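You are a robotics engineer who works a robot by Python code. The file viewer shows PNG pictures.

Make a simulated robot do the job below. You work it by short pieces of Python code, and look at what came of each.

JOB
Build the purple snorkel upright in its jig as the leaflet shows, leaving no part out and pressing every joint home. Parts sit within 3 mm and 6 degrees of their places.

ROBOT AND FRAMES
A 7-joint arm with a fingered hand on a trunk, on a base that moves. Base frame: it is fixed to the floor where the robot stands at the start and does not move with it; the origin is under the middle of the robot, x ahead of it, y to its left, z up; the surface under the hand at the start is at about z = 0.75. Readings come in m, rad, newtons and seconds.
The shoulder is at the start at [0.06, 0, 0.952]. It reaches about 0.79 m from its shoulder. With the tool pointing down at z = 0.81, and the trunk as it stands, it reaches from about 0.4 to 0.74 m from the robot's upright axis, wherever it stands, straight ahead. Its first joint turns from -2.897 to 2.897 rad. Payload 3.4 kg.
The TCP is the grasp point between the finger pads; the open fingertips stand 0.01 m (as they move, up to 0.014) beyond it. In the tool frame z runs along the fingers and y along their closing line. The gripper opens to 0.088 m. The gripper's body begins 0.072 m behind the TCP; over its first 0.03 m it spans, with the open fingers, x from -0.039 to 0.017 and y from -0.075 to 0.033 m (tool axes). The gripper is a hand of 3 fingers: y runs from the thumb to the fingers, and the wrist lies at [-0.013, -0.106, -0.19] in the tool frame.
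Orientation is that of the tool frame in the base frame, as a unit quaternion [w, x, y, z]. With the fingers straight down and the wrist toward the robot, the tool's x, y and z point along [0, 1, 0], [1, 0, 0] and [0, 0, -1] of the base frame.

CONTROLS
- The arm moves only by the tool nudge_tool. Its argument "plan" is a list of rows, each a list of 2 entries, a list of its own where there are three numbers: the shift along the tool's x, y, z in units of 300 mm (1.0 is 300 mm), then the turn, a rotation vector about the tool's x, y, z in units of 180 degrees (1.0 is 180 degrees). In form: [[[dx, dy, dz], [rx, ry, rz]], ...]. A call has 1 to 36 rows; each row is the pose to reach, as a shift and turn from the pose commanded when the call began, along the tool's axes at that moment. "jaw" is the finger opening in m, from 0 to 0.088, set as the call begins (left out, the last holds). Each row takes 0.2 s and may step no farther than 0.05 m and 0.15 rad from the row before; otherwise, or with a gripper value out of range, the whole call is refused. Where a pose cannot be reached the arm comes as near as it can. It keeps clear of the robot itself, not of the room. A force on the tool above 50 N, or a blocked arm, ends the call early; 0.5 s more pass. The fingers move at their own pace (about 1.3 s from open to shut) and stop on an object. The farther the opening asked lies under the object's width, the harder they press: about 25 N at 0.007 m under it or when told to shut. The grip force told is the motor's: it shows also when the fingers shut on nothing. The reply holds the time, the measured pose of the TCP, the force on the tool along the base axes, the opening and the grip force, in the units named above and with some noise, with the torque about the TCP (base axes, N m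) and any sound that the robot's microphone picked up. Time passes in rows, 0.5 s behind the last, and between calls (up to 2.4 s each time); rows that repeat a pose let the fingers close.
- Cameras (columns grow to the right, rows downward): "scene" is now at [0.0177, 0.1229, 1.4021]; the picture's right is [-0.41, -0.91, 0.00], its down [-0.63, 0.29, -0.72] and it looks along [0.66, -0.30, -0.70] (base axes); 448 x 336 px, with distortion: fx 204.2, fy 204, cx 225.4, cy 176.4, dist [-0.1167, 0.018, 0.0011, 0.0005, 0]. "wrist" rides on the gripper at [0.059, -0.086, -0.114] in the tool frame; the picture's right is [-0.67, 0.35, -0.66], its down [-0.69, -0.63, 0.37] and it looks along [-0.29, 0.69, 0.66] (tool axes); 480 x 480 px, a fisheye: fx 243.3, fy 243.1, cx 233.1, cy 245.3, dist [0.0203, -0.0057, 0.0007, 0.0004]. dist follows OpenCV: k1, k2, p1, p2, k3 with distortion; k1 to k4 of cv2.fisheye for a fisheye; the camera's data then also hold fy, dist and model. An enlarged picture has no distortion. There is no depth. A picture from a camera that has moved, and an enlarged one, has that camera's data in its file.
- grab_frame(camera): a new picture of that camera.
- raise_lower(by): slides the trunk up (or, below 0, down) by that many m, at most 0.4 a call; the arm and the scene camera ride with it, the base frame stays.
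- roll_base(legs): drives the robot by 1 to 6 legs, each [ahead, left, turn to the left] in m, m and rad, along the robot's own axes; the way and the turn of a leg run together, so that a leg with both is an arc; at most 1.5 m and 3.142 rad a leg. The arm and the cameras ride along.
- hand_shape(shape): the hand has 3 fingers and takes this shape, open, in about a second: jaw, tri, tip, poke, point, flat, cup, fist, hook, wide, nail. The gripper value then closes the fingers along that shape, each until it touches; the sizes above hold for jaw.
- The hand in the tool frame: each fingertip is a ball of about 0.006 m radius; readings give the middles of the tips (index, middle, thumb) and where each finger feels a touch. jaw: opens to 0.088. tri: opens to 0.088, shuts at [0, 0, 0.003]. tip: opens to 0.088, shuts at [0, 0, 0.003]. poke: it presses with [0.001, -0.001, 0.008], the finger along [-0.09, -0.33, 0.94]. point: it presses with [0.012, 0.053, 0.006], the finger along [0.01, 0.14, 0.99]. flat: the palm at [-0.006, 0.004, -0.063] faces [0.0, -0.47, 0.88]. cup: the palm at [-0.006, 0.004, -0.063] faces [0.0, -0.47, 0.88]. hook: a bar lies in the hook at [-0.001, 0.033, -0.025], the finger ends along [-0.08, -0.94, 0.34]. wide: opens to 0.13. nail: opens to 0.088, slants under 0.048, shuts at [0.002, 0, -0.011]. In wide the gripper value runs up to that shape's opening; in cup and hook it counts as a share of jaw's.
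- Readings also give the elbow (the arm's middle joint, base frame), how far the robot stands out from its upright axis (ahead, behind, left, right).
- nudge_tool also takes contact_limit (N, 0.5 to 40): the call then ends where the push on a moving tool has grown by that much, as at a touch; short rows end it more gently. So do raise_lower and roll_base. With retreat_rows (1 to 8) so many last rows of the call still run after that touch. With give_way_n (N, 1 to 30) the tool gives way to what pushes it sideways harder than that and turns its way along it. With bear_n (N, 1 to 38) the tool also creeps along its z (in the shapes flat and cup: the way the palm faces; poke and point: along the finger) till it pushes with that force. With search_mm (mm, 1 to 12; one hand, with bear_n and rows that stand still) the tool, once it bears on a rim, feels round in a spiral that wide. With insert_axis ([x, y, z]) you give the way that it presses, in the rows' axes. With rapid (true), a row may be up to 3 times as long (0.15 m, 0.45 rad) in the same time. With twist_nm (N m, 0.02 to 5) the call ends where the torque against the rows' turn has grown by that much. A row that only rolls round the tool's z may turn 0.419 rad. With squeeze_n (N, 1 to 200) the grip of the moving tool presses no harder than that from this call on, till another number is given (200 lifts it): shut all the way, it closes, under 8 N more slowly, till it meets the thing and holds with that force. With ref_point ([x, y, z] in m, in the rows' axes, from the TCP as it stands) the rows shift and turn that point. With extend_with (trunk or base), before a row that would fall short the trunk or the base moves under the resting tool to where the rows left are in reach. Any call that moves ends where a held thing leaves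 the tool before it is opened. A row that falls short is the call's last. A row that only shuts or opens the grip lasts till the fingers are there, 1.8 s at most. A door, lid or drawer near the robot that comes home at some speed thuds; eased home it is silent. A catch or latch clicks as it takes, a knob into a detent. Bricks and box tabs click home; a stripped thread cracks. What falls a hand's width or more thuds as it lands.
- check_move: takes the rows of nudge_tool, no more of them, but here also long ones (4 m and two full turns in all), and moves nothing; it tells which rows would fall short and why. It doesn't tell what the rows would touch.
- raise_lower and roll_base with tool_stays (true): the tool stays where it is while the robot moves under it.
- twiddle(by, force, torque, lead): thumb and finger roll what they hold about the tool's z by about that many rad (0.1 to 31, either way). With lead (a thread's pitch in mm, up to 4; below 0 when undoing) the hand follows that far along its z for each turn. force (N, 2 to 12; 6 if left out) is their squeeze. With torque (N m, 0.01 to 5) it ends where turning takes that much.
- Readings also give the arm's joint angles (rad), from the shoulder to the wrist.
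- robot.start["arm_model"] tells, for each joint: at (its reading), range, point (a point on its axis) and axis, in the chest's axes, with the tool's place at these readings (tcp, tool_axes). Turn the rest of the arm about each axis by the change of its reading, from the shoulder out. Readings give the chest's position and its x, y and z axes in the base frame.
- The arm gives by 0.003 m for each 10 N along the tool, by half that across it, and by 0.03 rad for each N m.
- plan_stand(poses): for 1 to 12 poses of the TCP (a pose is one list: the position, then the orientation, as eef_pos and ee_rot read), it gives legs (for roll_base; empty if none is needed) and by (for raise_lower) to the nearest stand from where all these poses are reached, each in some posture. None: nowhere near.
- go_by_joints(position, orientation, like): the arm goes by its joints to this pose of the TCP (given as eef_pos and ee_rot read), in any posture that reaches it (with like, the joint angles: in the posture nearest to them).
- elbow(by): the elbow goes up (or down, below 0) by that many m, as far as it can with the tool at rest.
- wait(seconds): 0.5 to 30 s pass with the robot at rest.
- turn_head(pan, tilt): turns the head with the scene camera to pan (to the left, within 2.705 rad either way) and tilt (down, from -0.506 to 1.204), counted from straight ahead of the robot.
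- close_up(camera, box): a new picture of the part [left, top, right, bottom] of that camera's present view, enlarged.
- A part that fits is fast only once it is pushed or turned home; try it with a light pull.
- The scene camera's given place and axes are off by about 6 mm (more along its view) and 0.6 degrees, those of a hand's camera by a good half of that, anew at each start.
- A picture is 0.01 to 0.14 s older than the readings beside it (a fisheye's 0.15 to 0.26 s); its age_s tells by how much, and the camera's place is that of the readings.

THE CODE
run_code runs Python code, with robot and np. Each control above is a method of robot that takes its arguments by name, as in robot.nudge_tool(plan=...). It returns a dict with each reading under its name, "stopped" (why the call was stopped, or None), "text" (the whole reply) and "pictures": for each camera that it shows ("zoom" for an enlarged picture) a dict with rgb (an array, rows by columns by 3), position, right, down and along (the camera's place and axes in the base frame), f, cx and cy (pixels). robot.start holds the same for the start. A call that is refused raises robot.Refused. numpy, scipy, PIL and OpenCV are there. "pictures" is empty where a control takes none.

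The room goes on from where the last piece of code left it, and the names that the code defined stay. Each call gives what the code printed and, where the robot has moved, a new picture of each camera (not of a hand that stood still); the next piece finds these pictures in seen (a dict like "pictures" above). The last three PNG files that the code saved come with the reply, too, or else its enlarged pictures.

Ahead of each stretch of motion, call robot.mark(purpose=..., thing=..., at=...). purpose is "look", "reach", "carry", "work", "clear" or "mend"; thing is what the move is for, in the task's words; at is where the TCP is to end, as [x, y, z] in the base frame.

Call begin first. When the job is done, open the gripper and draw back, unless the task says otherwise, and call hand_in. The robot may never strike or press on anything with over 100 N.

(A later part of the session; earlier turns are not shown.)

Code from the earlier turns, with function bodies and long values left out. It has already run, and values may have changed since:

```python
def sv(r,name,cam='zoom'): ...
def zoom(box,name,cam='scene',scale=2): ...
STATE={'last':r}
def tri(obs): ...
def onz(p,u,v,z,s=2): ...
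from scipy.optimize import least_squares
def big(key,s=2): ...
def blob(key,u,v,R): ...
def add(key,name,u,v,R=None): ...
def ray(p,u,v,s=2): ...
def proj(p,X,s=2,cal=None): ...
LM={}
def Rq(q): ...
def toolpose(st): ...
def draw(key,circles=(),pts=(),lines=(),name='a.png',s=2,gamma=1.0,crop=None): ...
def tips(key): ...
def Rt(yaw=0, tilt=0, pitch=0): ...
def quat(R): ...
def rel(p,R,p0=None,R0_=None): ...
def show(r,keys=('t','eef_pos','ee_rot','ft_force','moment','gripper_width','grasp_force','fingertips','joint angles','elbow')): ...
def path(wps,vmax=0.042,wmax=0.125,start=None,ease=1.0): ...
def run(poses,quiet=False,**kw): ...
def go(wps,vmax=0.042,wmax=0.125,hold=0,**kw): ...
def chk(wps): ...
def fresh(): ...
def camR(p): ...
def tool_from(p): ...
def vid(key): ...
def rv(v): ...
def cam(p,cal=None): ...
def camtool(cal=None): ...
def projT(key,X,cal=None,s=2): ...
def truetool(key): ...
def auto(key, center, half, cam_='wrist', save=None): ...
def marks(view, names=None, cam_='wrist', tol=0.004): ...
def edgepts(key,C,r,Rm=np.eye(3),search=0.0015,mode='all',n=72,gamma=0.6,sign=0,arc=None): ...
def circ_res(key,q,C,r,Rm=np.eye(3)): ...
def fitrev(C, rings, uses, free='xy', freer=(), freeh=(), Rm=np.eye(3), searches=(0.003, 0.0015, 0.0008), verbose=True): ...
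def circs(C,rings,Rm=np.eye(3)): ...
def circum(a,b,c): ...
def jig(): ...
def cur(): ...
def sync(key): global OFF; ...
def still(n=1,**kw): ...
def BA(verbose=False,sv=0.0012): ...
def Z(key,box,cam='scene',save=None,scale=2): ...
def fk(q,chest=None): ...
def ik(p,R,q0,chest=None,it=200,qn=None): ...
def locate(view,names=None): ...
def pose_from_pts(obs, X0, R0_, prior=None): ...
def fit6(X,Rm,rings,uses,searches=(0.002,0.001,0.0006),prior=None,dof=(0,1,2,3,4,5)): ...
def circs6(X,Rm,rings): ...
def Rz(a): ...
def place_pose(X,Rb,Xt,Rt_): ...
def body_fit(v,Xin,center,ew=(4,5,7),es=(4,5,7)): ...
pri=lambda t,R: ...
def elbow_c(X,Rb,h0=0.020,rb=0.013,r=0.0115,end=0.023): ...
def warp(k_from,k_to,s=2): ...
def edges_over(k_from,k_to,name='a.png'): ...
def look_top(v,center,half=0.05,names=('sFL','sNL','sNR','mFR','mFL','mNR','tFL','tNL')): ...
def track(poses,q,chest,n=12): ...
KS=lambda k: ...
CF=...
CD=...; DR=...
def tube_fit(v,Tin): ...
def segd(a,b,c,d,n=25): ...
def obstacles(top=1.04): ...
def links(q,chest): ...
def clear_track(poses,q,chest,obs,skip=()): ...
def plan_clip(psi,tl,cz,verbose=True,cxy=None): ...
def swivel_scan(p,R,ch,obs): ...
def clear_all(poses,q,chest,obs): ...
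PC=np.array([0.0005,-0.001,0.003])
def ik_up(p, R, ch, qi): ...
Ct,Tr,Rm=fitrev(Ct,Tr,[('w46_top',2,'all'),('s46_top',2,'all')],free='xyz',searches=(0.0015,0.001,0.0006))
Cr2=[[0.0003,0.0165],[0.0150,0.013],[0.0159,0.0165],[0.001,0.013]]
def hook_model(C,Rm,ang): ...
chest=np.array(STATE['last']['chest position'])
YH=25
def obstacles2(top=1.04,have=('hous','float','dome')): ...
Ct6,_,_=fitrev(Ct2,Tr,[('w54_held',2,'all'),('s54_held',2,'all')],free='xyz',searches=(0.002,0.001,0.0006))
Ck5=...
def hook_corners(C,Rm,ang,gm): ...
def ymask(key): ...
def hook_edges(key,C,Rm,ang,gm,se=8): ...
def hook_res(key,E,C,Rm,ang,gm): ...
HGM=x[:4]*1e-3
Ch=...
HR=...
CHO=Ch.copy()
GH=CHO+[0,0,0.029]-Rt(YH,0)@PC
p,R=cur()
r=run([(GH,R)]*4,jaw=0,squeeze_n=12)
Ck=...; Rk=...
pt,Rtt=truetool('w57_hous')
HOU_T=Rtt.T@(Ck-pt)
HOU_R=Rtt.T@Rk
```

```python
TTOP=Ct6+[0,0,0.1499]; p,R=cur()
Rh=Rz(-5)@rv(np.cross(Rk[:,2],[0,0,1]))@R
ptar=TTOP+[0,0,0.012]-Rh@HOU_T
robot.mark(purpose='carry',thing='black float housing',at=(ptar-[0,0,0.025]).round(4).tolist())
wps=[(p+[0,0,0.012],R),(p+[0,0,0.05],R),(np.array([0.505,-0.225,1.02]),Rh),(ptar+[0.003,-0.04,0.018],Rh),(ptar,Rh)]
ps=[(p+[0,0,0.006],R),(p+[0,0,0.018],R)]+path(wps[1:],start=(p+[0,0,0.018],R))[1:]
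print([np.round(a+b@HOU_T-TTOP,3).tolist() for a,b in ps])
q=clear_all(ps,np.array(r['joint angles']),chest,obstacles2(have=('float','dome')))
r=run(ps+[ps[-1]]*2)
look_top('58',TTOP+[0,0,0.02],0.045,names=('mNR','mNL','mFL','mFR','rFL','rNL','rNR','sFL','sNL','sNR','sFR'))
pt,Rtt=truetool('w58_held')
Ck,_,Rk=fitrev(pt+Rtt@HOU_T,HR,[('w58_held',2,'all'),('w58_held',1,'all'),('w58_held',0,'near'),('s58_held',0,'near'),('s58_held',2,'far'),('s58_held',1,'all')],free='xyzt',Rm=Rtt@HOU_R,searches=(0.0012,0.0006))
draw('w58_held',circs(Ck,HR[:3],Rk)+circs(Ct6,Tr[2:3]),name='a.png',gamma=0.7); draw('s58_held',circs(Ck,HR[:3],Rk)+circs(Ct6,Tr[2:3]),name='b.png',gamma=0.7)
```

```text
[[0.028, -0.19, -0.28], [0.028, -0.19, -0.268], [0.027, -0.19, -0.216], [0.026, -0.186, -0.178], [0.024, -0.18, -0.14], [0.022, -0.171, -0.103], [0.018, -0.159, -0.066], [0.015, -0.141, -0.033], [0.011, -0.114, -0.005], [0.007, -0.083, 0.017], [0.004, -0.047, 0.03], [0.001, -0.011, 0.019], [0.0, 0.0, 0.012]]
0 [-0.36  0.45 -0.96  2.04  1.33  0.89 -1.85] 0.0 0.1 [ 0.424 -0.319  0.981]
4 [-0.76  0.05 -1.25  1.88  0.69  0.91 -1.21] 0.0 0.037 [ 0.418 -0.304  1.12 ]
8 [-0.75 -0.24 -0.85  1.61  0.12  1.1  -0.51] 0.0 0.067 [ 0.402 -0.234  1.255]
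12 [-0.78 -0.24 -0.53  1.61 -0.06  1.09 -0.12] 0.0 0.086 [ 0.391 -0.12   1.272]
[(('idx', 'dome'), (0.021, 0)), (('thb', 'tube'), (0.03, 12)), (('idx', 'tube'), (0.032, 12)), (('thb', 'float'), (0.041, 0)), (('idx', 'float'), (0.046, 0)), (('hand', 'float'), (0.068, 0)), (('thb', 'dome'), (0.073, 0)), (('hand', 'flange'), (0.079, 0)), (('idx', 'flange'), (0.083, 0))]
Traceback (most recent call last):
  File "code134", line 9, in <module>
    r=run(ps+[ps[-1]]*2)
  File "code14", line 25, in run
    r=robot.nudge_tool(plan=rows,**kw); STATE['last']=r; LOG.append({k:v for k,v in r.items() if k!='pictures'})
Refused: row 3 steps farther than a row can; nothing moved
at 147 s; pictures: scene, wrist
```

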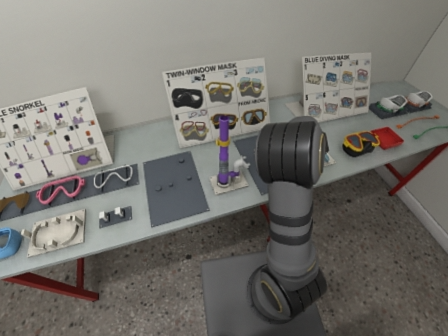

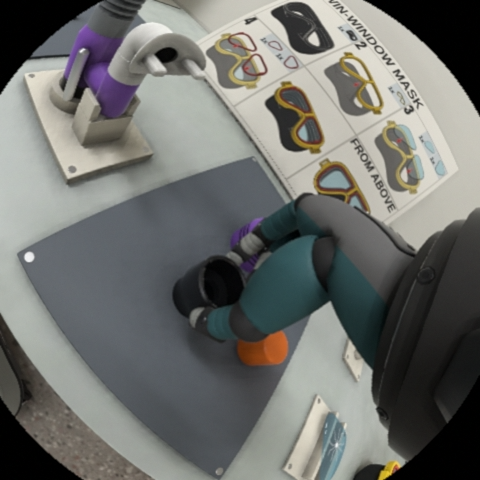

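```python
ps=[(p+[0,0,0.006],R),(p+[0,0,0.018],R)]+path(wps[1:],start=(p+[0,0,0.018],R))
ps[2]=(p+[0,0,0.04],R)
print(np.linalg.norm(np.diff([a for a,b in ps],axis=0),axis=1).round(3))
r=run(ps+[ps[-1]]*2)
look_top('58',TTOP+[0,0,0.02],0.045,names=('mNR','mNL','mFL','mFR','rFL','rNL','rNR','sFL','sNL','sNR','sFR'))
pt,Rtt=truetool('w58_held')
Ck,_,Rk=fitrev(pt+Rtt@HOU_T,HR,[('w58_held',2,'all'),('w58_held',1,'all'),('w58_held',0,'near'),('s58_held',0,'near'),('s58_held',2,'far'),('s58_held',1,'all')],free='xyzt',Rm=Rtt@HOU_R,searches=(0.0012,0.0006))
draw('w58_held',circs(Ck,HR[:3],Rk)+circs(Ct6,Tr[2:3]),name='a.png',gamma=0.7); draw('s58_held',circs(Ck,HR[:3],Rk)+circs(Ct6,Tr[2:3]),name='b.png',gamma=0.7)
```

```text
[0.012 0.022 0.029 0.039 0.039 0.039 0.039 0.038 0.038 0.038 0.038 0.038 0.013]
t: 150.7
eef_pos: [0.4883, -0.0742, 1.0845]
ee_rot: [0.003, 0.576, 0.818, 0.004]
ft_force: [-0.1, 0.2, -0.3]
mean force: [0.06, -0.17, 0.01]
moment: [-0.01, 0.01, -0.02]
gripper_width: 0.0316
grasp_force: 12.2
fingertips: [[0.0008, 0.0212, 0.0032], [-0.0067, -0.002, -0.0476], [-0.0003, -0.0232, 0.0019]]
touch: [[-0.0002, 0.018, 0.0033], -, [-0.0002, -0.02, 0.0029]]
joint angles: [-0.789, -0.241, -0.548, 1.604, -0.051, 1.093, -0.124]
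elbow: [0.0989, -0.1869, 1.185]
joints allow a turn about the tool's z of: [1.92, -1.396]
rows 16 err mm [-0.499  -1.7998  1.2509] deg [ 0.1748  0.0929 -0.0518]
[('mNR', [0.0, 0.0], 0.99), ('mFL', [0.7, 1.1], 0.94), ('mFR', [0.6, 0.4], 0.94), ('rNL', [0.0, -0.0], 0.83), ('sFL', [0.3, 0.1], 0.96), ('sNL', [0.2, -0.0], 0.81), ('sNR', [0.2, -0.1], 0.97)]
cost 145.2 rms 0.36 cam in tool [ 0.0548 -0.0841 -0.1131] jig [ 0.4875 -0.0713  0.7586] -80.09707621574616 mat 0.7545
OFF mm [ 0.1277  0.2611 -0.7677] rot diff deg [-0.0777  0.0743  0.0888]
C [ 0.487  -0.0727  1.0547] rings [[0.5, 16.4], [36.2, 16.0], [36.2, 19.0], [19.3, 16.0], [19.0, 9.0], [13.6, 9.0]] axis [ 0.004 -0.012  1.   ] med mm [(47, 0.09), (62, 0.09), (29, 0.19), (31, 0.27), (24, 0.23), (61, 0.22)]
at 151 s; pictures: scene, wrist, a.png, b.png
```

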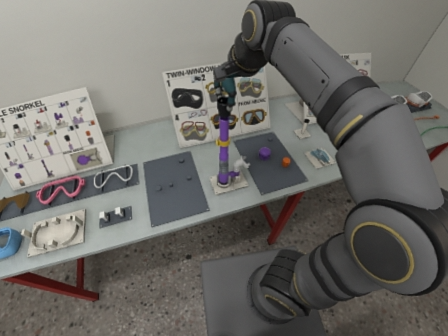

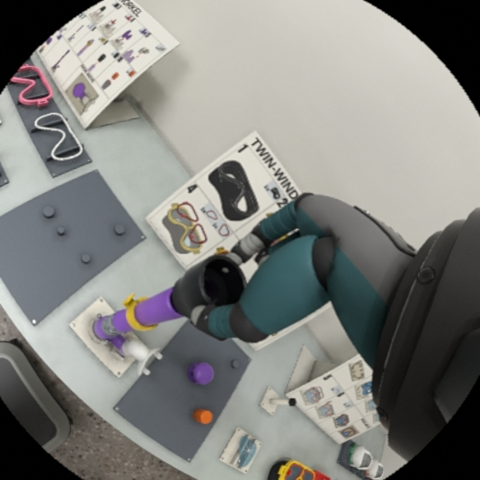

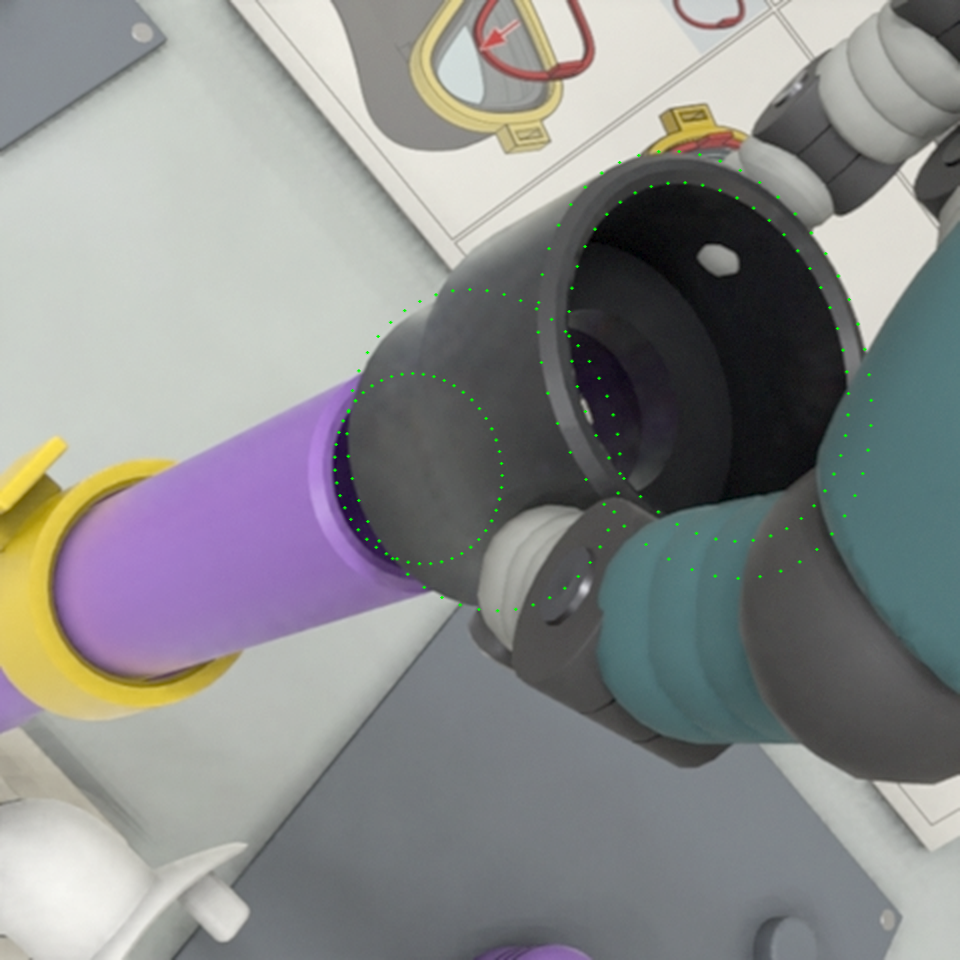

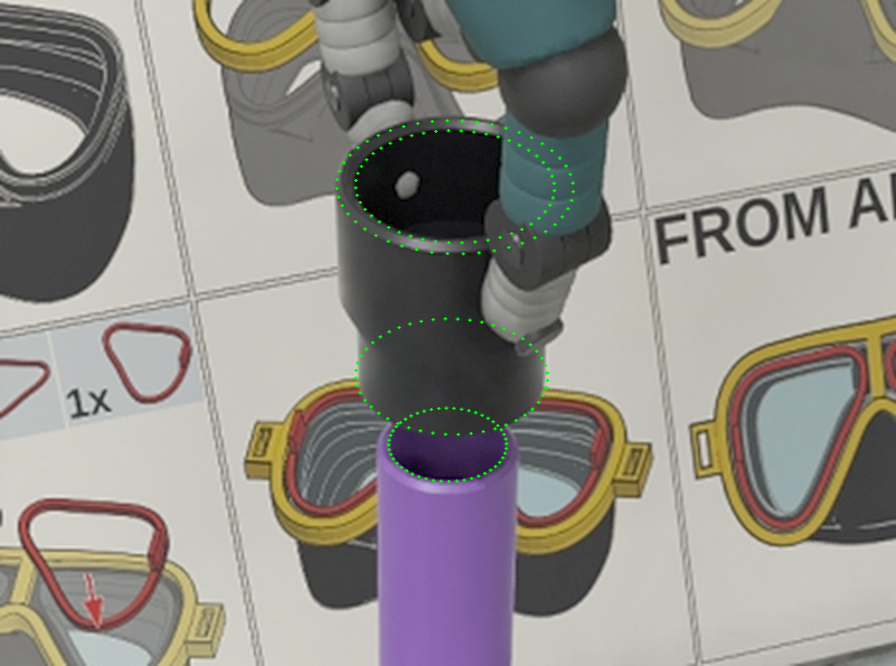

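```python
HR[0]=[0.0003,0.016]
Ck,_,Rk=fitrev(Ck,HR,[('w58_held',2,'all'),('w58_held',1,'all'),('w58_held',0,'near'),('s58_held',0,'near'),('s58_held',2,'far'),('s58_held',1,'all')],free='xyzt',Rm=Rk,searches=(0.001,0.0006))
Ct7,_,_=fitrev(Ct6,Tr,[('w58_held',2,'near'),('s58_held',2,'near'),('w54_held',2,'all'),('s54_held',2,'all')],free='xyz',searches=(0.001,0.0006)); TTOP=Ct7+[0,0,0.1499]
ax=TTOP-np.array([0.4875,-0.0713,0.76]); ax/=np.linalg.norm(ax)
Rg=rv(np.cross(Rk[:,2],ax))@Rk
p1,R1=place_pose(Ck,Rk,TTOP+ax*0.006,Rg); PSEAT=p1-ax*(0.006+0.013)
rows=[(p1,R1)]+[(p1-ax*d,R1) for d in (0.005,0.009,0.013,0.016,0.019)]
r=run(rows,contact_limit=5); print(r['stopped'],r.get('heard'),'left',(cur()[0]-PSEAT)*1e3)
look_top('59',TTOP+[0,0,0.005],0.045,names=('mNR','mNL','mFL','mFR','rFL','rNL','rNR','sFL','sNL','sNR','sFR'))
pt,Rtt=truetool('w59_held'); p58,R58=truetool('w58_held'); HOU_T=R58.T@(Ck-p58); HOU_R=R58.T@Rk
Ck1,_,Rk1=fitrev(pt+Rtt@HOU_T,HR,[('w59_held',2,'all'),('w59_held',1,'all'),('w59_held',0,'near'),('s59_held',0,'near'),('s59_held',2,'far'),('s59_held',1,'all')],free='xyzt',Rm=Rtt@HOU_R,searches=(0.0012,0.0006))
print('overlap mm',(TTOP-Ck1)*1e3)
draw('w59_held',circs(Ck1,HR[:3],Rk1),name='a.png',gamma=0.7); draw('s59_held',circs(Ck1,HR[:3],Rk1),name='b.png',gamma=0.7)
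```

```text
C [ 0.4865 -0.0729  1.055 ] rings [[0.3, 16.0], [36.2, 16.0], [36.2, 19.0], [19.3, 16.0], [19.0, 9.0], [13.6, 9.0]] axis [ 0.008 -0.008  1.   ] med mm [(48, 0.06), (60, 0.06), (29, 0.1), (32, 0.26), (29, 0.47), (59, 0.26)]
C [ 0.488  -0.0722  0.8905] rings [[59.9, 14.6], [64.2, 14.9], [149.9, 10.3], [149.9, 10.2]] axis [0. 0. 1.] med mm [(25, 0.33), (32, 0.09), (72, 0.02), (72, 0.11)]
t: 152.6
eef_pos: [0.4913, -0.0731, 1.0581]
ee_rot: [0.006, 0.575, 0.818, 0.006]
ft_force: [0.5, 0.2, 2.8]
moment: [-0.02, 0.02, 0.0]
gripper_width: 0.0316
grasp_force: 12.4
fingertips: [[0.0008, 0.0212, 0.0032], [-0.0067, -0.002, -0.0476], [-0.0003, -0.0232, 0.0019]]
touch: [[0.0005, 0.0176, 0.0024], -, [-0.0005, -0.0195, 0.0018]]
joint angles: [-0.775, -0.269, -0.534, 1.717, -0.068, 0.997, -0.115]
elbow: [0.0932, -0.1948, 1.1854]
joints allow a turn about the tool's z of: [1.92, -1.396]
rows 6 err mm [1.7754 0.2848 1.1419] deg [ 0.2675 -0.0315  0.0948]
None None left [1.7754 0.2848 1.1419]
[('mNR', [1.0, -1.0], 0.99), ('mFL', [1.1, -0.9], 0.94), ('mFR', [1.2, -1.0], 0.95), ('sFL', [1.2, -1.0], 0.96), ('sNL', [1.2, -1.0], 0.83), ('sNR', [1.1, -1.2], 0.97)]
cost 146.7 rms 0.36 cam in tool [ 0.0548 -0.0841 -0.1131] jig [ 0.4876 -0.0713  0.7586] -80.09701254128336 mat 0.7545
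OFF mm [-1.0088  0.8702 -0.4683] rot diff deg [-0.1975  0.0294  0.027 ]
C [ 0.4887 -0.0711  1.0287] rings [[0.3, 16.0], [36.2, 16.0], [36.2, 19.0], [19.3, 16.0], [19.0, 9.0], [13.6, 9.0]] axis [ 0.013 -0.013  1.   ] med mm [(47, 0.07), (59, 0.06), (29, 0.09), (31, 0.46), (27, 0.31), (60, 0.21)]
overlap mm [-0.7741 -1.1111 11.7484]
at 153 s; pictures: scene, wrist, a.png, b.png
```

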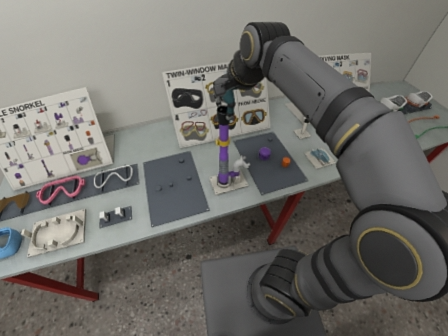

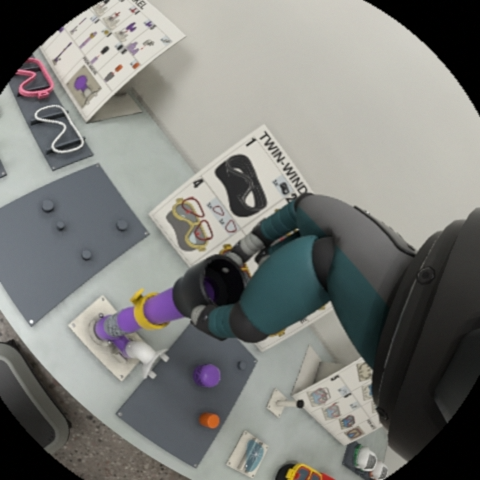

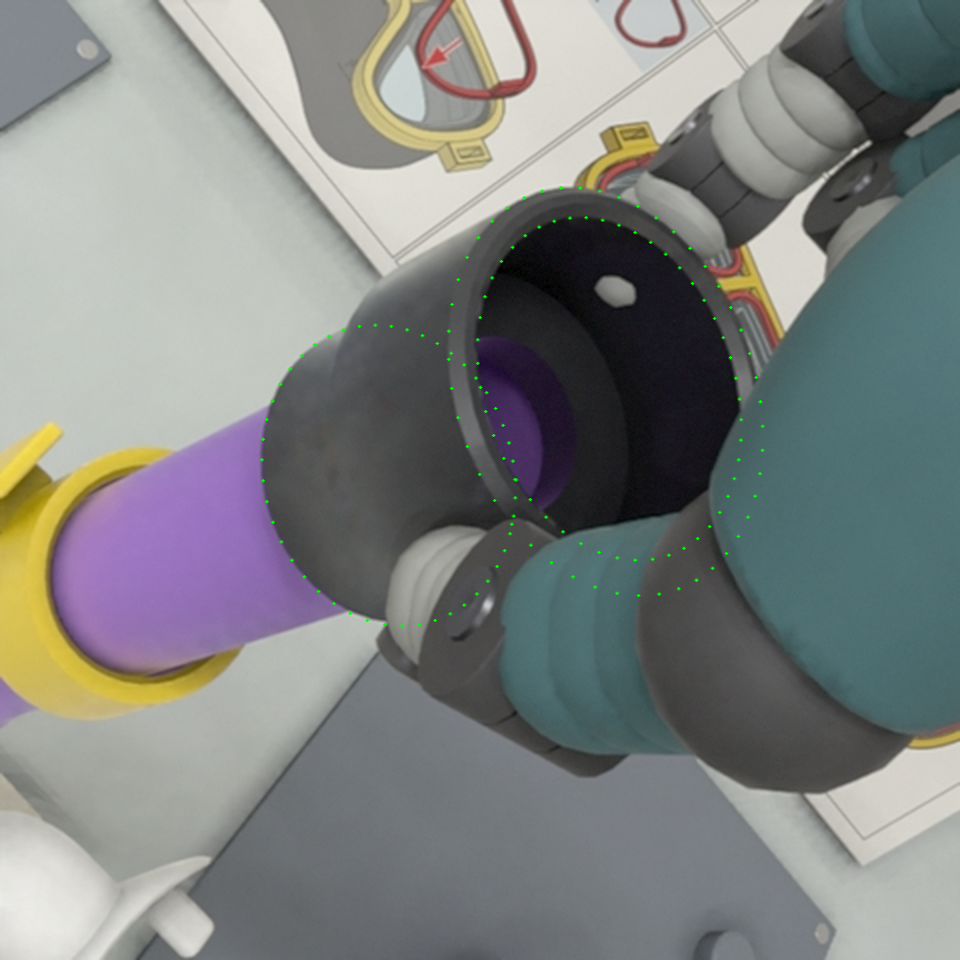

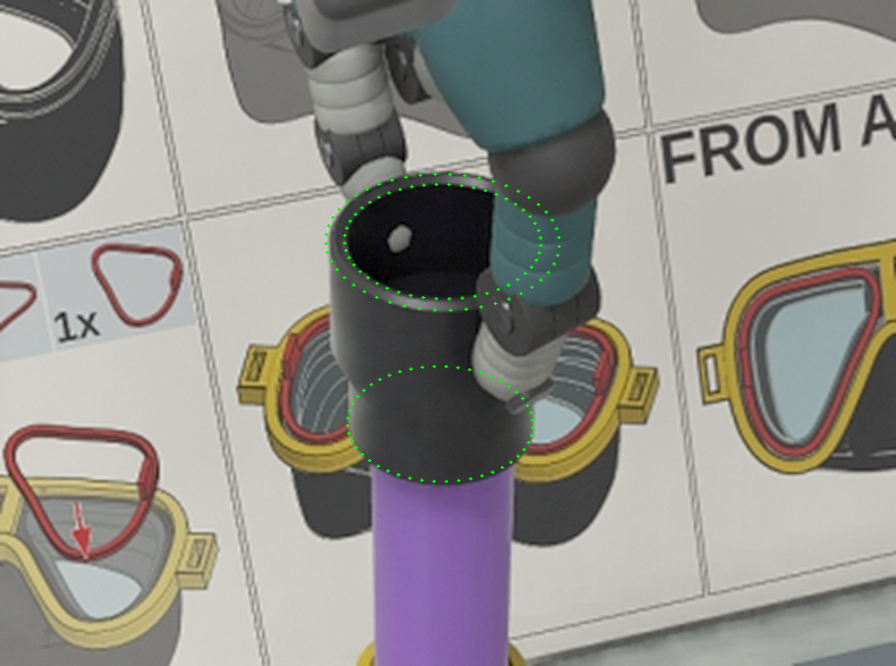

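```python
p,R=cur()
robot.mark(purpose='work',thing='black float housing',at=(p-[0,0,0.003]).round(4).tolist())
dz=[0.001,0.003,0.005,0.007,0.009,0.0105,0.012]
rows=[(p+[-0.001,-0.0003,-d],R) for d in dz]
r=run(rows,jaw=0,squeeze_n=25,contact_limit=25); print(r['stopped'],r.get('heard'))
NM=('mNR','mNL','mFL','mFR','rFL','rNL','rNR','sFL','sNL','sNR','sFR')
look_top('60',TTOP+[0,0,0.005],0.045,names=NM)
def fit_hous(v,C,Rm): return fitrev(C,HR,[(f'w{v}_held',2,'all'),(f'w{v}_held',1,'all'),(f'w{v}_held',0,'near'),(f's{v}_held',0,'near'),(f's{v}_held',2,'far'),(f's{v}_held',1,'all')],free='xyzt',Rm=Rm,searches=(0.002,0.0012,0.0006))
Ck2,_,Rk2=fit_hous(60,Ck1+[-0.001,0,-0.002],Rk1); print('overlap mm',(TTOP-Ck2)*1e3)
draw('w60_held',circs(Ck2,HR[:3],Rk2),name='a.png',gamma=0.7); draw('s60_held',circs(Ck2,HR[:3],Rk2),name='b.png',gamma=0.7)
```

```text
t: 154.3
eef_pos: [0.4883, -0.0722, 1.0542]
ee_rot: [0.009, 0.575, 0.818, 0.009]
ft_force: [-0.4, 0.8, 21.1]
moment: [-0.02, 0.02, 0.08]
gripper_width: 0.0281
grasp_force: 25.3
fingertips: [[-0.0001, 0.0203, 0.0033], [-0.0067, -0.0019, -0.0494], [-0.0003, -0.0213, 0.0013]]
touch: [[0.0003, 0.0177, 0.0027], -, [0.0007, -0.0192, 0.0021]]
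joint angles: [-0.771, -0.279, -0.529, 1.744, -0.072, 0.972, -0.113]
elbow: [0.0948, -0.1958, 1.1855]
joints allow a turn about the tool's z of: [2.094, -1.571]
heard: snap
rows 7 err mm [-2.   1.2  8.1] deg [ 0.0835 -0.4789 -0.    ]
None snap
[('mNR', [0.8, 0.8], 0.99), ('mFL', [1.3, 0.8], 0.94), ('mFR', [0.9, 0.5], 0.95), ('rNR', [0.2, 1.0], 0.81), ('sFL', [0.8, 0.7], 0.97), ('sNL', [0.8, 0.8], 0.87), ('sNR', [0.6, 0.7], 0.97)]
cost 148.6 rms 0.36 cam in tool [ 0.0548 -0.0841 -0.1131] jig [ 0.4876 -0.0713  0.7586] -80.09698148034371 mat 0.7545
OFF mm [-0.6075 -0.4002 -0.0256] rot diff deg [-0.0573  0.122   0.1265]
C [ 0.4864 -0.0711  1.0274] rings [[0.3, 16.0], [36.2, 16.0], [36.2, 19.0], [19.3, 16.0], [19.0, 9.0], [13.6, 9.0]] axis [ 0.007 -0.017  1.   ] med mm [(45, 0.08), (54, 0.06), (29, 0.05), (31, 0.25), (23, 0.61), (58, 0.38)]
overlap mm [ 1.5286 -1.1622 12.9968]
at 154 s; pictures: scene, wrist, a.png, b.png
```

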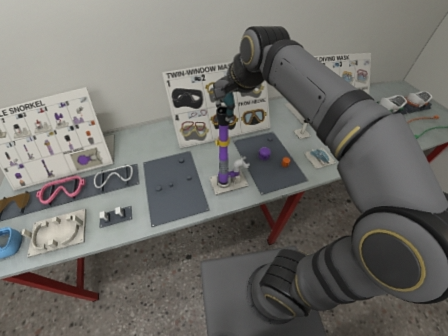

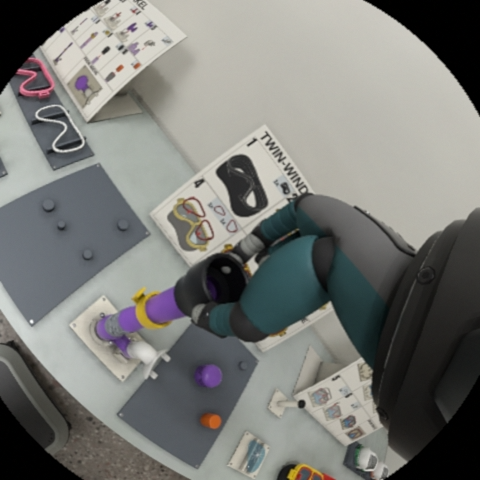

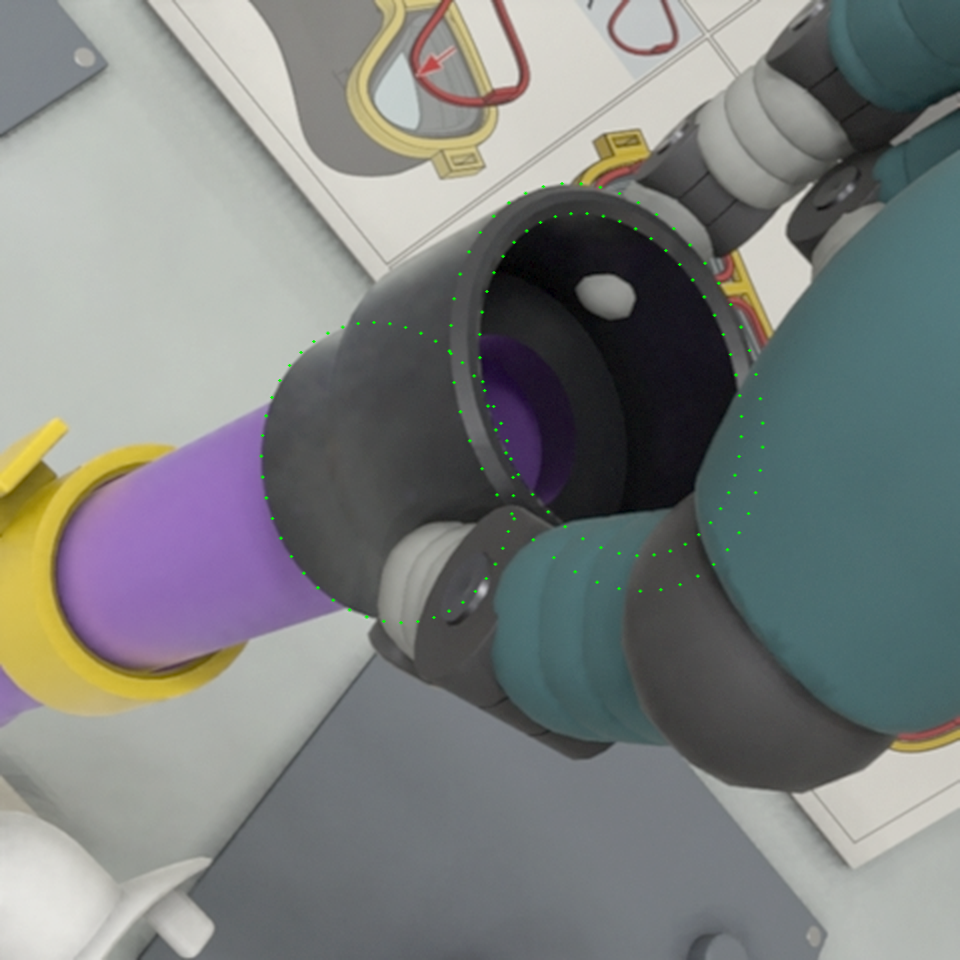

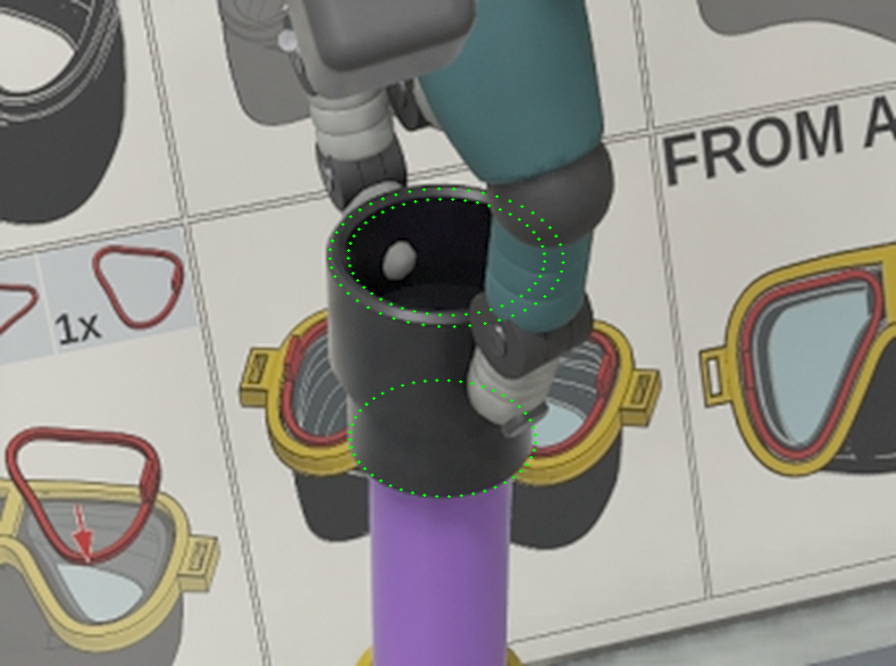

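```python
ZM=LM['rNL'][2]
FR=[[0.0015,0.0138],[0.0285,0.0138]]
Cf,FR,_=fitrev([CF[0]-0.0007,CF[1],ZM],FR,[('w47_float',0,'near'),('w47_float',1,'far'),('w39_float',0,'near'),('w39_float',1,'far'),('s39_float',0,'near'),('s39_float',1,'far')],free='xy',freer=(0,1),freeh=(1,),searches=(0.0015,0.001,0.0006)); CF=Cf.copy()
Cd,DR2,_=fitrev([CD[0]-0.0007,CD[1],ZM],DR,[('w47_dome',0,'near'),('w55_dome',0,'near'),('w39_dome',0,'near'),('s39_dome',0,'near')],free='xy',freer=(0,),searches=(0.0015,0.001,0.0006)); CD=Cd.copy()
draw('w47_float',circs(CF,FR),name='a.png'); draw('w55_dome',circs(CD,DR2),name='b.png')
p,R=cur()
robot.mark(purpose='clear',thing='black float housing',at=(p+[0,0,0.04]).round(4).tolist())
r=run([(p+[0.0004,0,0.006],R),(p+[0.0008,0,0.0108],R)])
if -2<r['ft_force'][2]<6:
    p,R=cur()
    r=run([(p,R),(p+[0,0,0.002],R),(p+[0,0,0.014],R),(p+[0,0,0.034],R)],jaw=0.052)
```

```text
C [ 0.5392 -0.3225  0.7545] rings [[1.5, 13.7], [28.7, 13.8]] axis [0. 0. 1.] med mm [(28, 0.04), (37, 0.03), (31, 0.05), (35, 0.05), (32, 0.08), (33, 0.07)]
C [ 0.596  -0.2527  0.7545] rings [[0.5, 22.4], [30.4, 20.5]] axis [0. 0. 1.] med mm [(26, 0.32), (29, 0.21), (29, 0.08), (31, 0.17)]
t: 155.0
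eef_pos: [0.4899, -0.072, 1.0545]
ee_rot: [0.007, 0.575, 0.818, 0.006]
ft_force: [-0.1, -0.7, 2.7]
moment: [0.01, -0.05, 0.02]
gripper_width: 0.0277
grasp_force: 24.9
fingertips: [[-0.0001, 0.0203, 0.0033], [-0.0067, -0.0019, -0.0494], [-0.0003, -0.0213, 0.0013]]
touch: [[0.0002, 0.0184, 0.0029], -, [0.0007, -0.0188, 0.0023]]
joint angles: [-0.771, -0.271, -0.529, 1.724, -0.068, 0.991, -0.115]
elbow: [0.0912, -0.1918, 1.1843]
joints allow a turn about the tool's z of: [1.92, -1.396]
rows 2 err mm [  0.8   0.2 -10.5] deg [-0.1494  0.3852 -0.001 ]
t: 157.4
eef_pos: [0.4904, -0.0714, 1.0868]
ee_rot: [0.007, 0.575, 0.818, 0.005]
ft_force: [-0.8, -0.2, 0.0]
moment: [0.01, 0.02, 0.03]
gripper_width: 0.0533
grasp_force: 0.1
fingertips: [[0.0008, 0.0329, 0.0019], [-0.0074, -0.0033, -0.0402], [0.0007, -0.0326, 0.0028]]
joint angles: [-0.771, -0.234, -0.529, 1.592, -0.047, 1.094, -0.122]
elbow: [0.0981, -0.1848, 1.1871]
joints allow a turn about the tool's z of: [1.92, -1.396]
rows 4 err mm [ 0.5  0.6 -1.7] deg [-0.0938  0.0659 -0.0008]
at 157 s; pictures: scene, wrist, a.png, b.png
```

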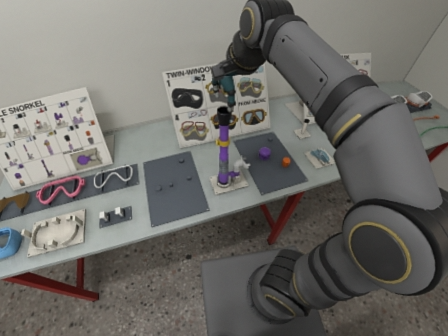

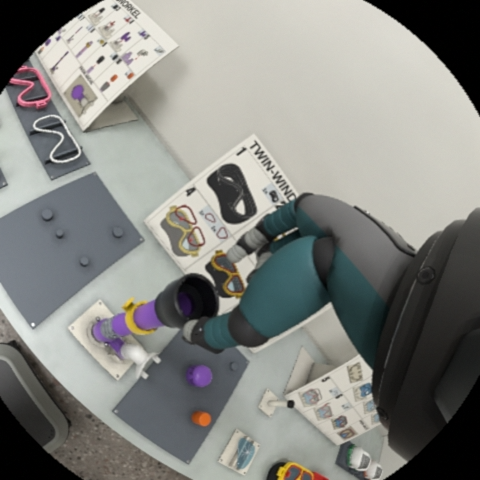

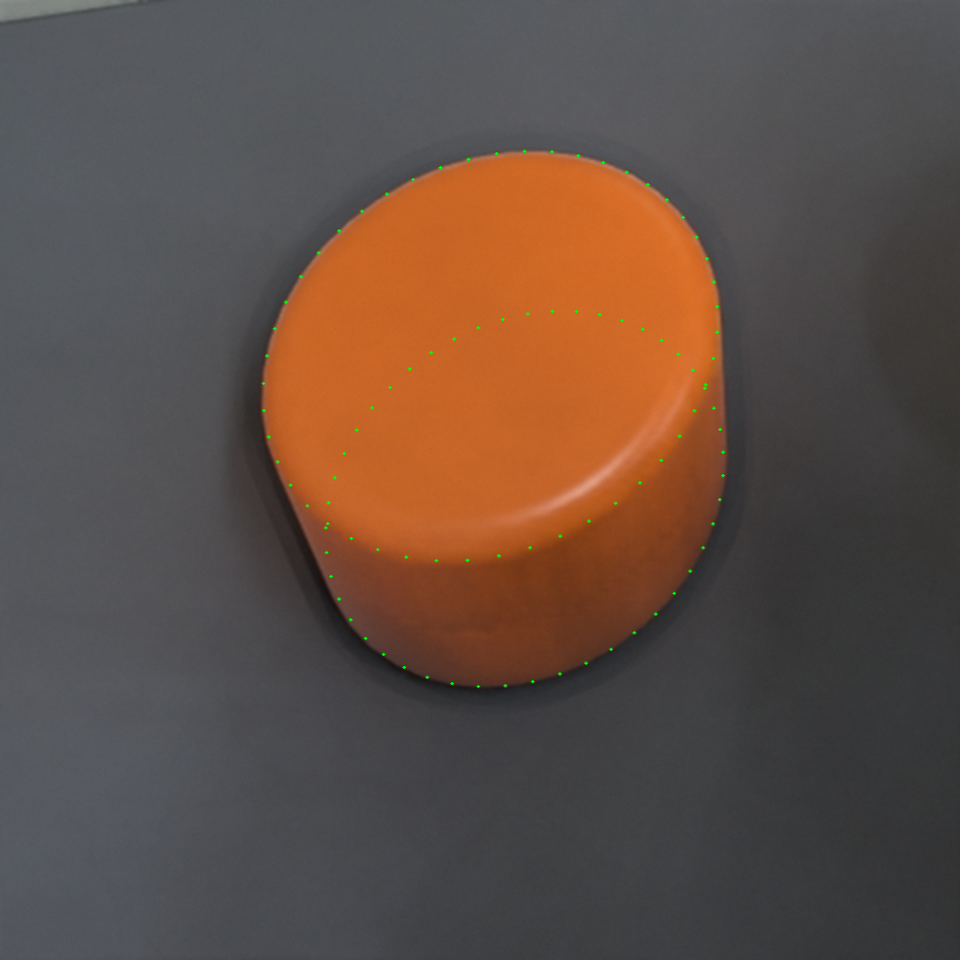

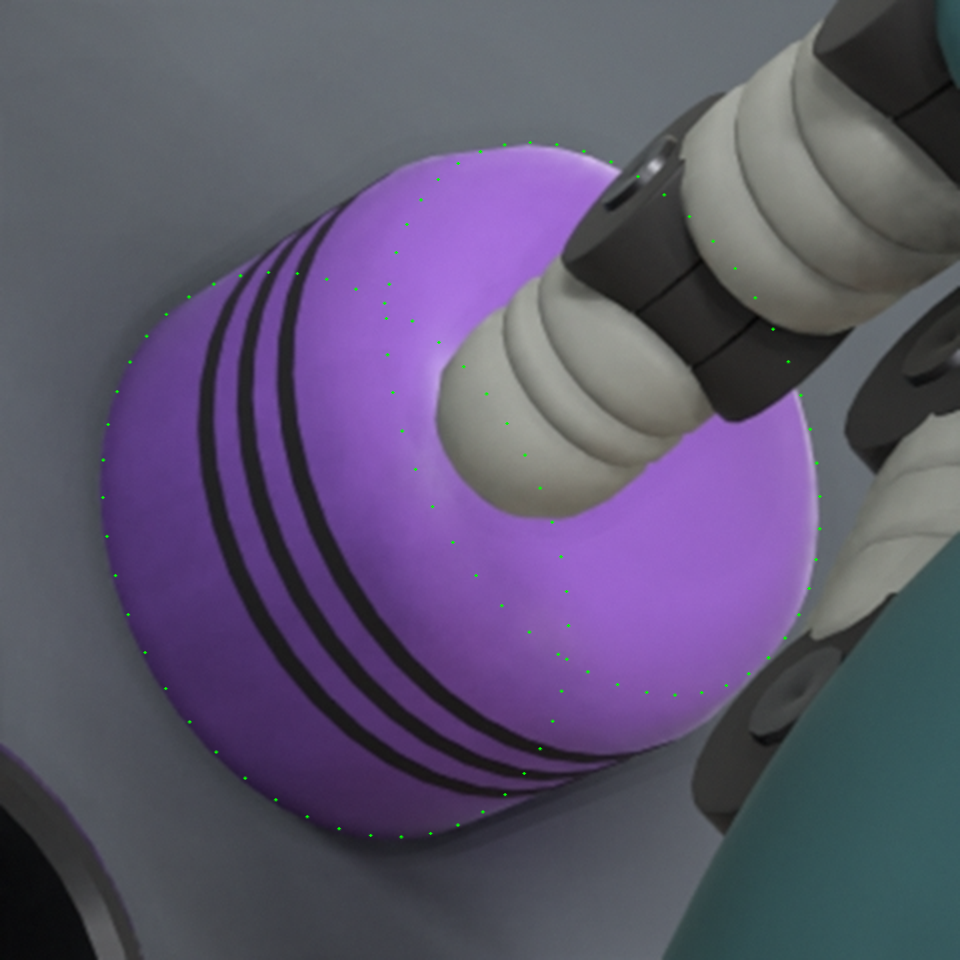

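```python
look_top('61',TTOP+[0,0,0.005],0.045,names=NM)
Chs,_,Rhs=fit_hous(61,Ck2+[0.0015,-0.001,0],Rk2)
def check_clip(v,C0,ang0):
    auto(f'w{v}_clip',C0+[0,0,0.008],0.032); auto(f's{v}_clip',C0+[0,0,0.008],0.026,cam_='scene')
    C,_,Rm=fitrev(C0,Cr2,[(f's{v}_clip',0,'near'),(f's{v}_clip',2,'near'),(f'w{v}_clip',2,'near'),(f'w{v}_clip',0,'near')],free='xyz',searches=(0.0015,0.001,0.0005))
    out=[]
    for k in (f'w{v}_clip',f's{v}_clip'):
        a=ang0
        for se in (16,10,6):
            E=hook_edges(k,C,Rm,a,HGM,se)
            if len(E)<4: a=np.nan; break
            a=least_squares(lambda x:hook_res(k,E,C,Rm,x[0],HGM),[a],loss='soft_l1',f_scale=0.1).x[0]
        out.append((k,round(a,1),len(E)))
    print(out); return C,Rm,out
Ck6,Rk6,o=check_clip(61,Ck5,103.7)
H=hook_corners(Ck6,Rk6,o[0][1],HGM); draw('w61_clip',circs(Ck6,Cr2[:3],Rk6),pts=[(h,0.0002) for h in H],name='a.png')
GF=CF+[0,0,0.0248]-Rt(YH,0)@PC
robot.mark(purpose='reach',thing='orange float',at=GF.round(4).tolist())
p,R=cur()
wps=[(p+[0.008,-0.06,0.006],R),(np.array([0.525,-0.26,1.0]),Rt(YH,0)),(GF+[0,0,0.09],Rt(YH,0)),(GF+[0,0,0.03],Rt(YH,0))]
q=clear_all(path(wps),np.array(STATE['last']['joint angles']),chest,obstacles2(top=1.06,have=('float','dome')))
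r=go(wps,hold=2,jaw=0.044)
NM2=['rNL','rNR','rFL','tFL','tNL','qA','qB','sFR','sNR']
locate('w62',NM2); auto('w62_float',CF+[0,0,0.02],0.035); draw('w62_float',circs(CF,FR),name='b.png'); print((cur()[0]-GF)*1e3)
```

```text
[('mNR', [-0.0, -1.2], 0.99), ('mFL', [-0.0, -1.1], 0.94), ('mFR', [-0.0, -1.2], 0.94), ('rNL', [-0.1, -1.3], 0.81), ('sFL', [0.1, -1.2], 0.96), ('sNL', [0.1, -1.2], 0.81), ('sNR', [0.0, -1.3], 0.97)]
cost 150.2 rms 0.36 cam in tool [ 0.0548 -0.0841 -0.1131] jig [ 0.4876 -0.0713  0.7586] -80.09817630867472 mat 0.7545
OFF mm [-0.0642  1.0369 -0.244 ] rot diff deg [0.007  0.0879 0.0268]
C [ 0.4877 -0.0718  1.0273] rings [[0.3, 16.0], [36.2, 16.0], [36.2, 19.0], [19.3, 16.0], [19.0, 9.0], [13.6, 9.0]] axis [ 0.012 -0.013  1.   ] med mm [(62, 0.08), (67, 0.04), (29, 0.06), (31, 0.4), (32, 0.31), (70, 0.11)]
C [ 0.4885 -0.0717  0.9543] rings [[0.3, 16.5], [15.0, 13.0], [15.9, 16.5], [1.0, 13.0]] axis [0. 0. 1.] med mm [(31, 0.18), (32, 0.06), (29, 0.06), (29, 0.14)]
[('w61_clip', np.float64(103.4), 19), ('s61_clip', np.float64(102.4), 21)]
0 [-0.77 -0.23 -0.56  1.58 -0.03  1.1  -0.16] 0.0 0.084 [ 0.393 -0.131  1.278]
4 [-0.74 -0.04 -1.09  1.57  0.44  1.13 -0.87] 0.0 0.046 [ 0.424 -0.28   1.227]
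8 [-0.27  0.44 -1.06  1.66  1.08  1.18 -1.54] 0.0 0.085 [ 0.448 -0.373  1.096]
11 [-0.15  0.59 -0.93  1.77  1.29  1.07 -1.79] 0.0 0.103 [ 0.45  -0.379  1.002]
[(('thb', 'float'), (0.018, 11)), (('thb', 'tube'), (0.021, 0)), (('idx', 'float'), (0.021, 11)), (('idx', 'tube'), (0.022, 0)), (('idx', 'dome'), (0.04, 11)), (('hand', 'float'), (0.075, 11)), (('hand', 'tube'), (0.076, 0)), (('thb', 'dome'), (0.085, 11)), (('hand', 'dome'), (0.108, 11))]
t: 160.3
eef_pos: [0.5428, -0.3278, 0.8153]
ee_rot: [0.0, 0.536, 0.844, -0.002]
ft_force: [0.6, 0.2, 0.0]
mean force: [0.22, -0.54, -0.24]
moment: [0.02, -0.01, 0.0]
gripper_width: 0.0431
grasp_force: 0.0
fingertips: [[0.0006, 0.0286, 0.0031], [-0.0074, -0.0033, -0.0402], [0.0004, -0.0281, 0.002]]
joint angles: [-0.113, 0.595, -0.901, 1.745, 1.264, 1.073, -1.775]
elbow: [0.2748, -0.1586, 1.1298]
joints allow a turn about the tool's z of: [3.316, -1.571]
rows 14 err mm [ 2.4634 -4.2653  2.7715] deg [-0.1933  0.1232  0.1631]
[('rFL', [1.6, 1.4], 0.89), ('tFL', [1.0, -0.3], 0.89), ('tNL', [0.6, -0.5], 0.94), ('sNR', [0.1, 1.1], 0.9)]
cost 150.9 rms 0.36 cam in tool [ 0.0548 -0.0841 -0.1131] jig [ 0.4876 -0.0713  0.7586] -80.09777263649609 mat 0.7545
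OFF mm [-0.1108 -0.2452 -0.9343] rot diff deg [-0.0682  0.0205 -0.0327]
[ 2.4168 -5.5474 32.0812]
at 160 s; pictures: scene, wrist, a.png, b.png
```

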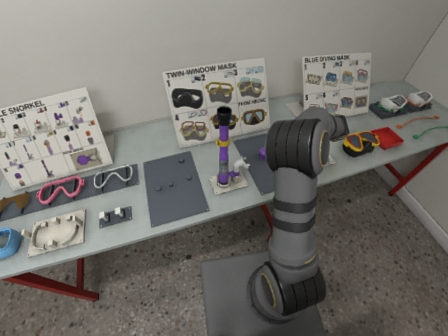

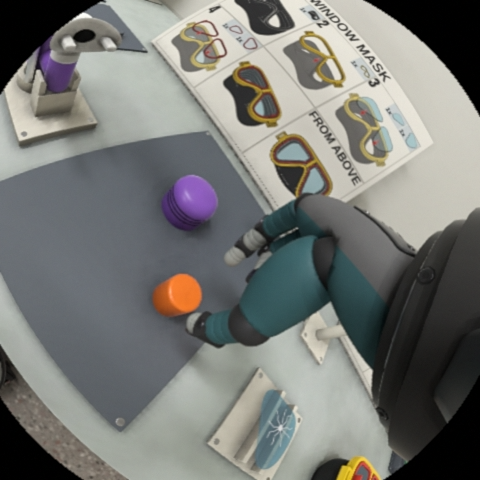

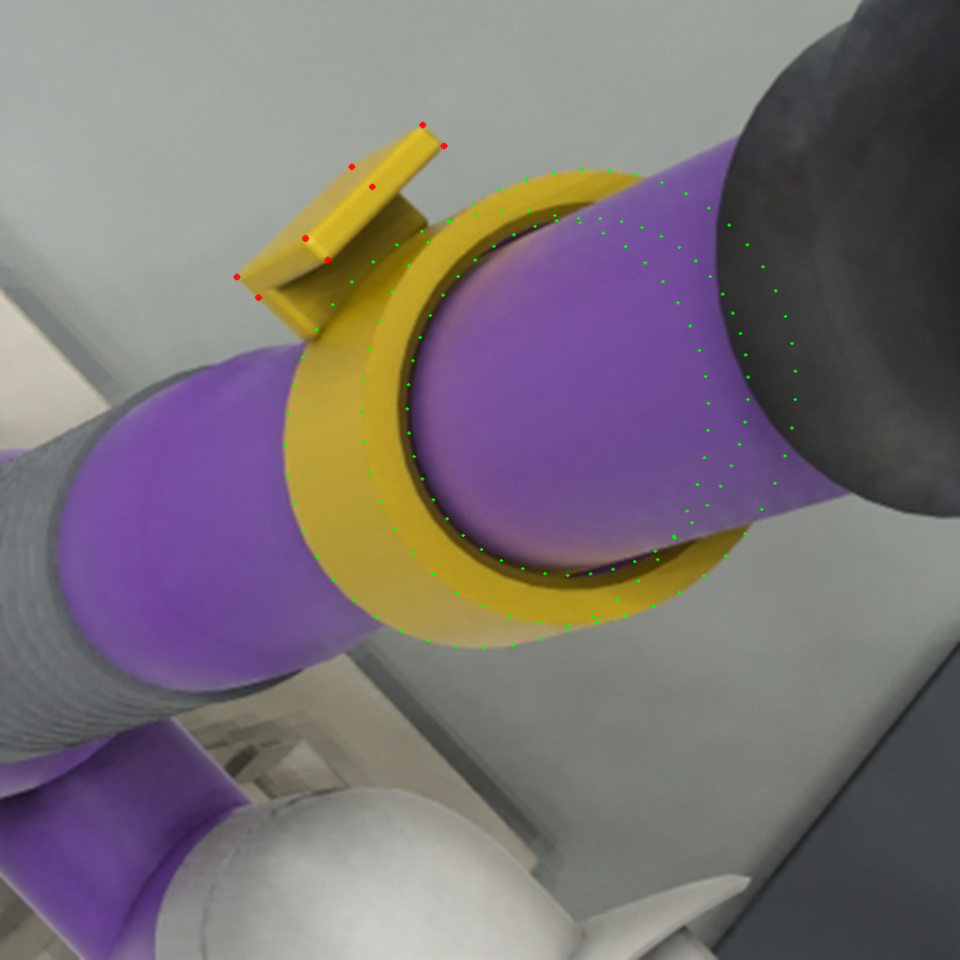

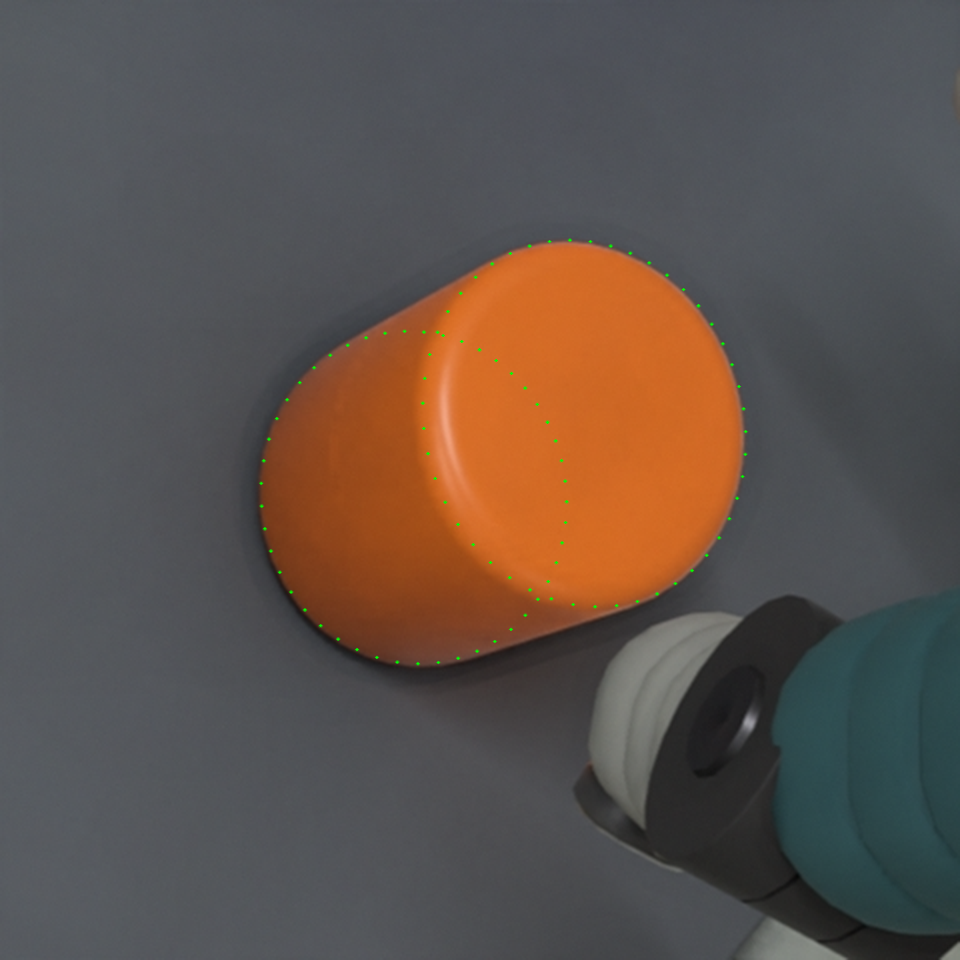

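```python
auto('w62_dome',CD+[0,0,0.016],0.035)
r=go([(GF+[0,0,0.017],Rt(YH,0)),(GF,Rt(YH,0))],vmax=0.02,hold=1)
locate('w63',NM2); auto('w63_float',CF+[0,0,0.02],0.038)
pt,Rtt=truetool('w63_float'); print('offset to target mm',(GF-pt)*1e3)
draw('w63_float',circs(CF,FR),pts=[(pt+Rtt@np.array(t),0.006) for t in r['fingertips']],name='a.png')
```

```text
t: 161.5
eef_pos: [0.538, -0.3209, 0.7831]
ee_rot: [0.001, 0.54, 0.842, -0.001]
ft_force: [-1.0, -0.6, 0.6]
moment: [-0.02, 0.05, 0.01]
gripper_width: 0.0431
grasp_force: 0.1
fingertips: [[0.0006, 0.0286, 0.0031], [-0.0074, -0.0033, -0.0402], [0.0004, -0.0281, 0.002]]
joint angles: [-0.122, 0.63, -0.878, 1.817, 1.349, 1.023, -1.862]
elbow: [0.2834, -0.156, 1.1259]
joints allow a turn about the tool's z of: [3.491, -1.92]
rows 5 err mm [-2.3832  1.3526 -0.1188] deg [-0.1582 -0.0351 -0.3466]
[('rFL', [-1.6, -0.9], 0.93), ('tFL', [-0.6, 1.1], 0.92), ('tNL', [-0.0, 1.2], 0.93), ('sNR', [-0.0, -1.1], 0.96)]
cost 152.0 rms 0.36 cam in tool [ 0.0548 -0.0841 -0.1131] jig [ 0.4876 -0.0713  0.7586] -80.09598724407684 mat 0.7545
OFF mm [-0.354  -0.1622  1.017 ] rot diff deg [-0.1677  0.1492 -0.073 ]
offset to target mm [ 2.6264 -1.4355 -1.8325]
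at 162 s; pictures: scene, wrist, a.png
```

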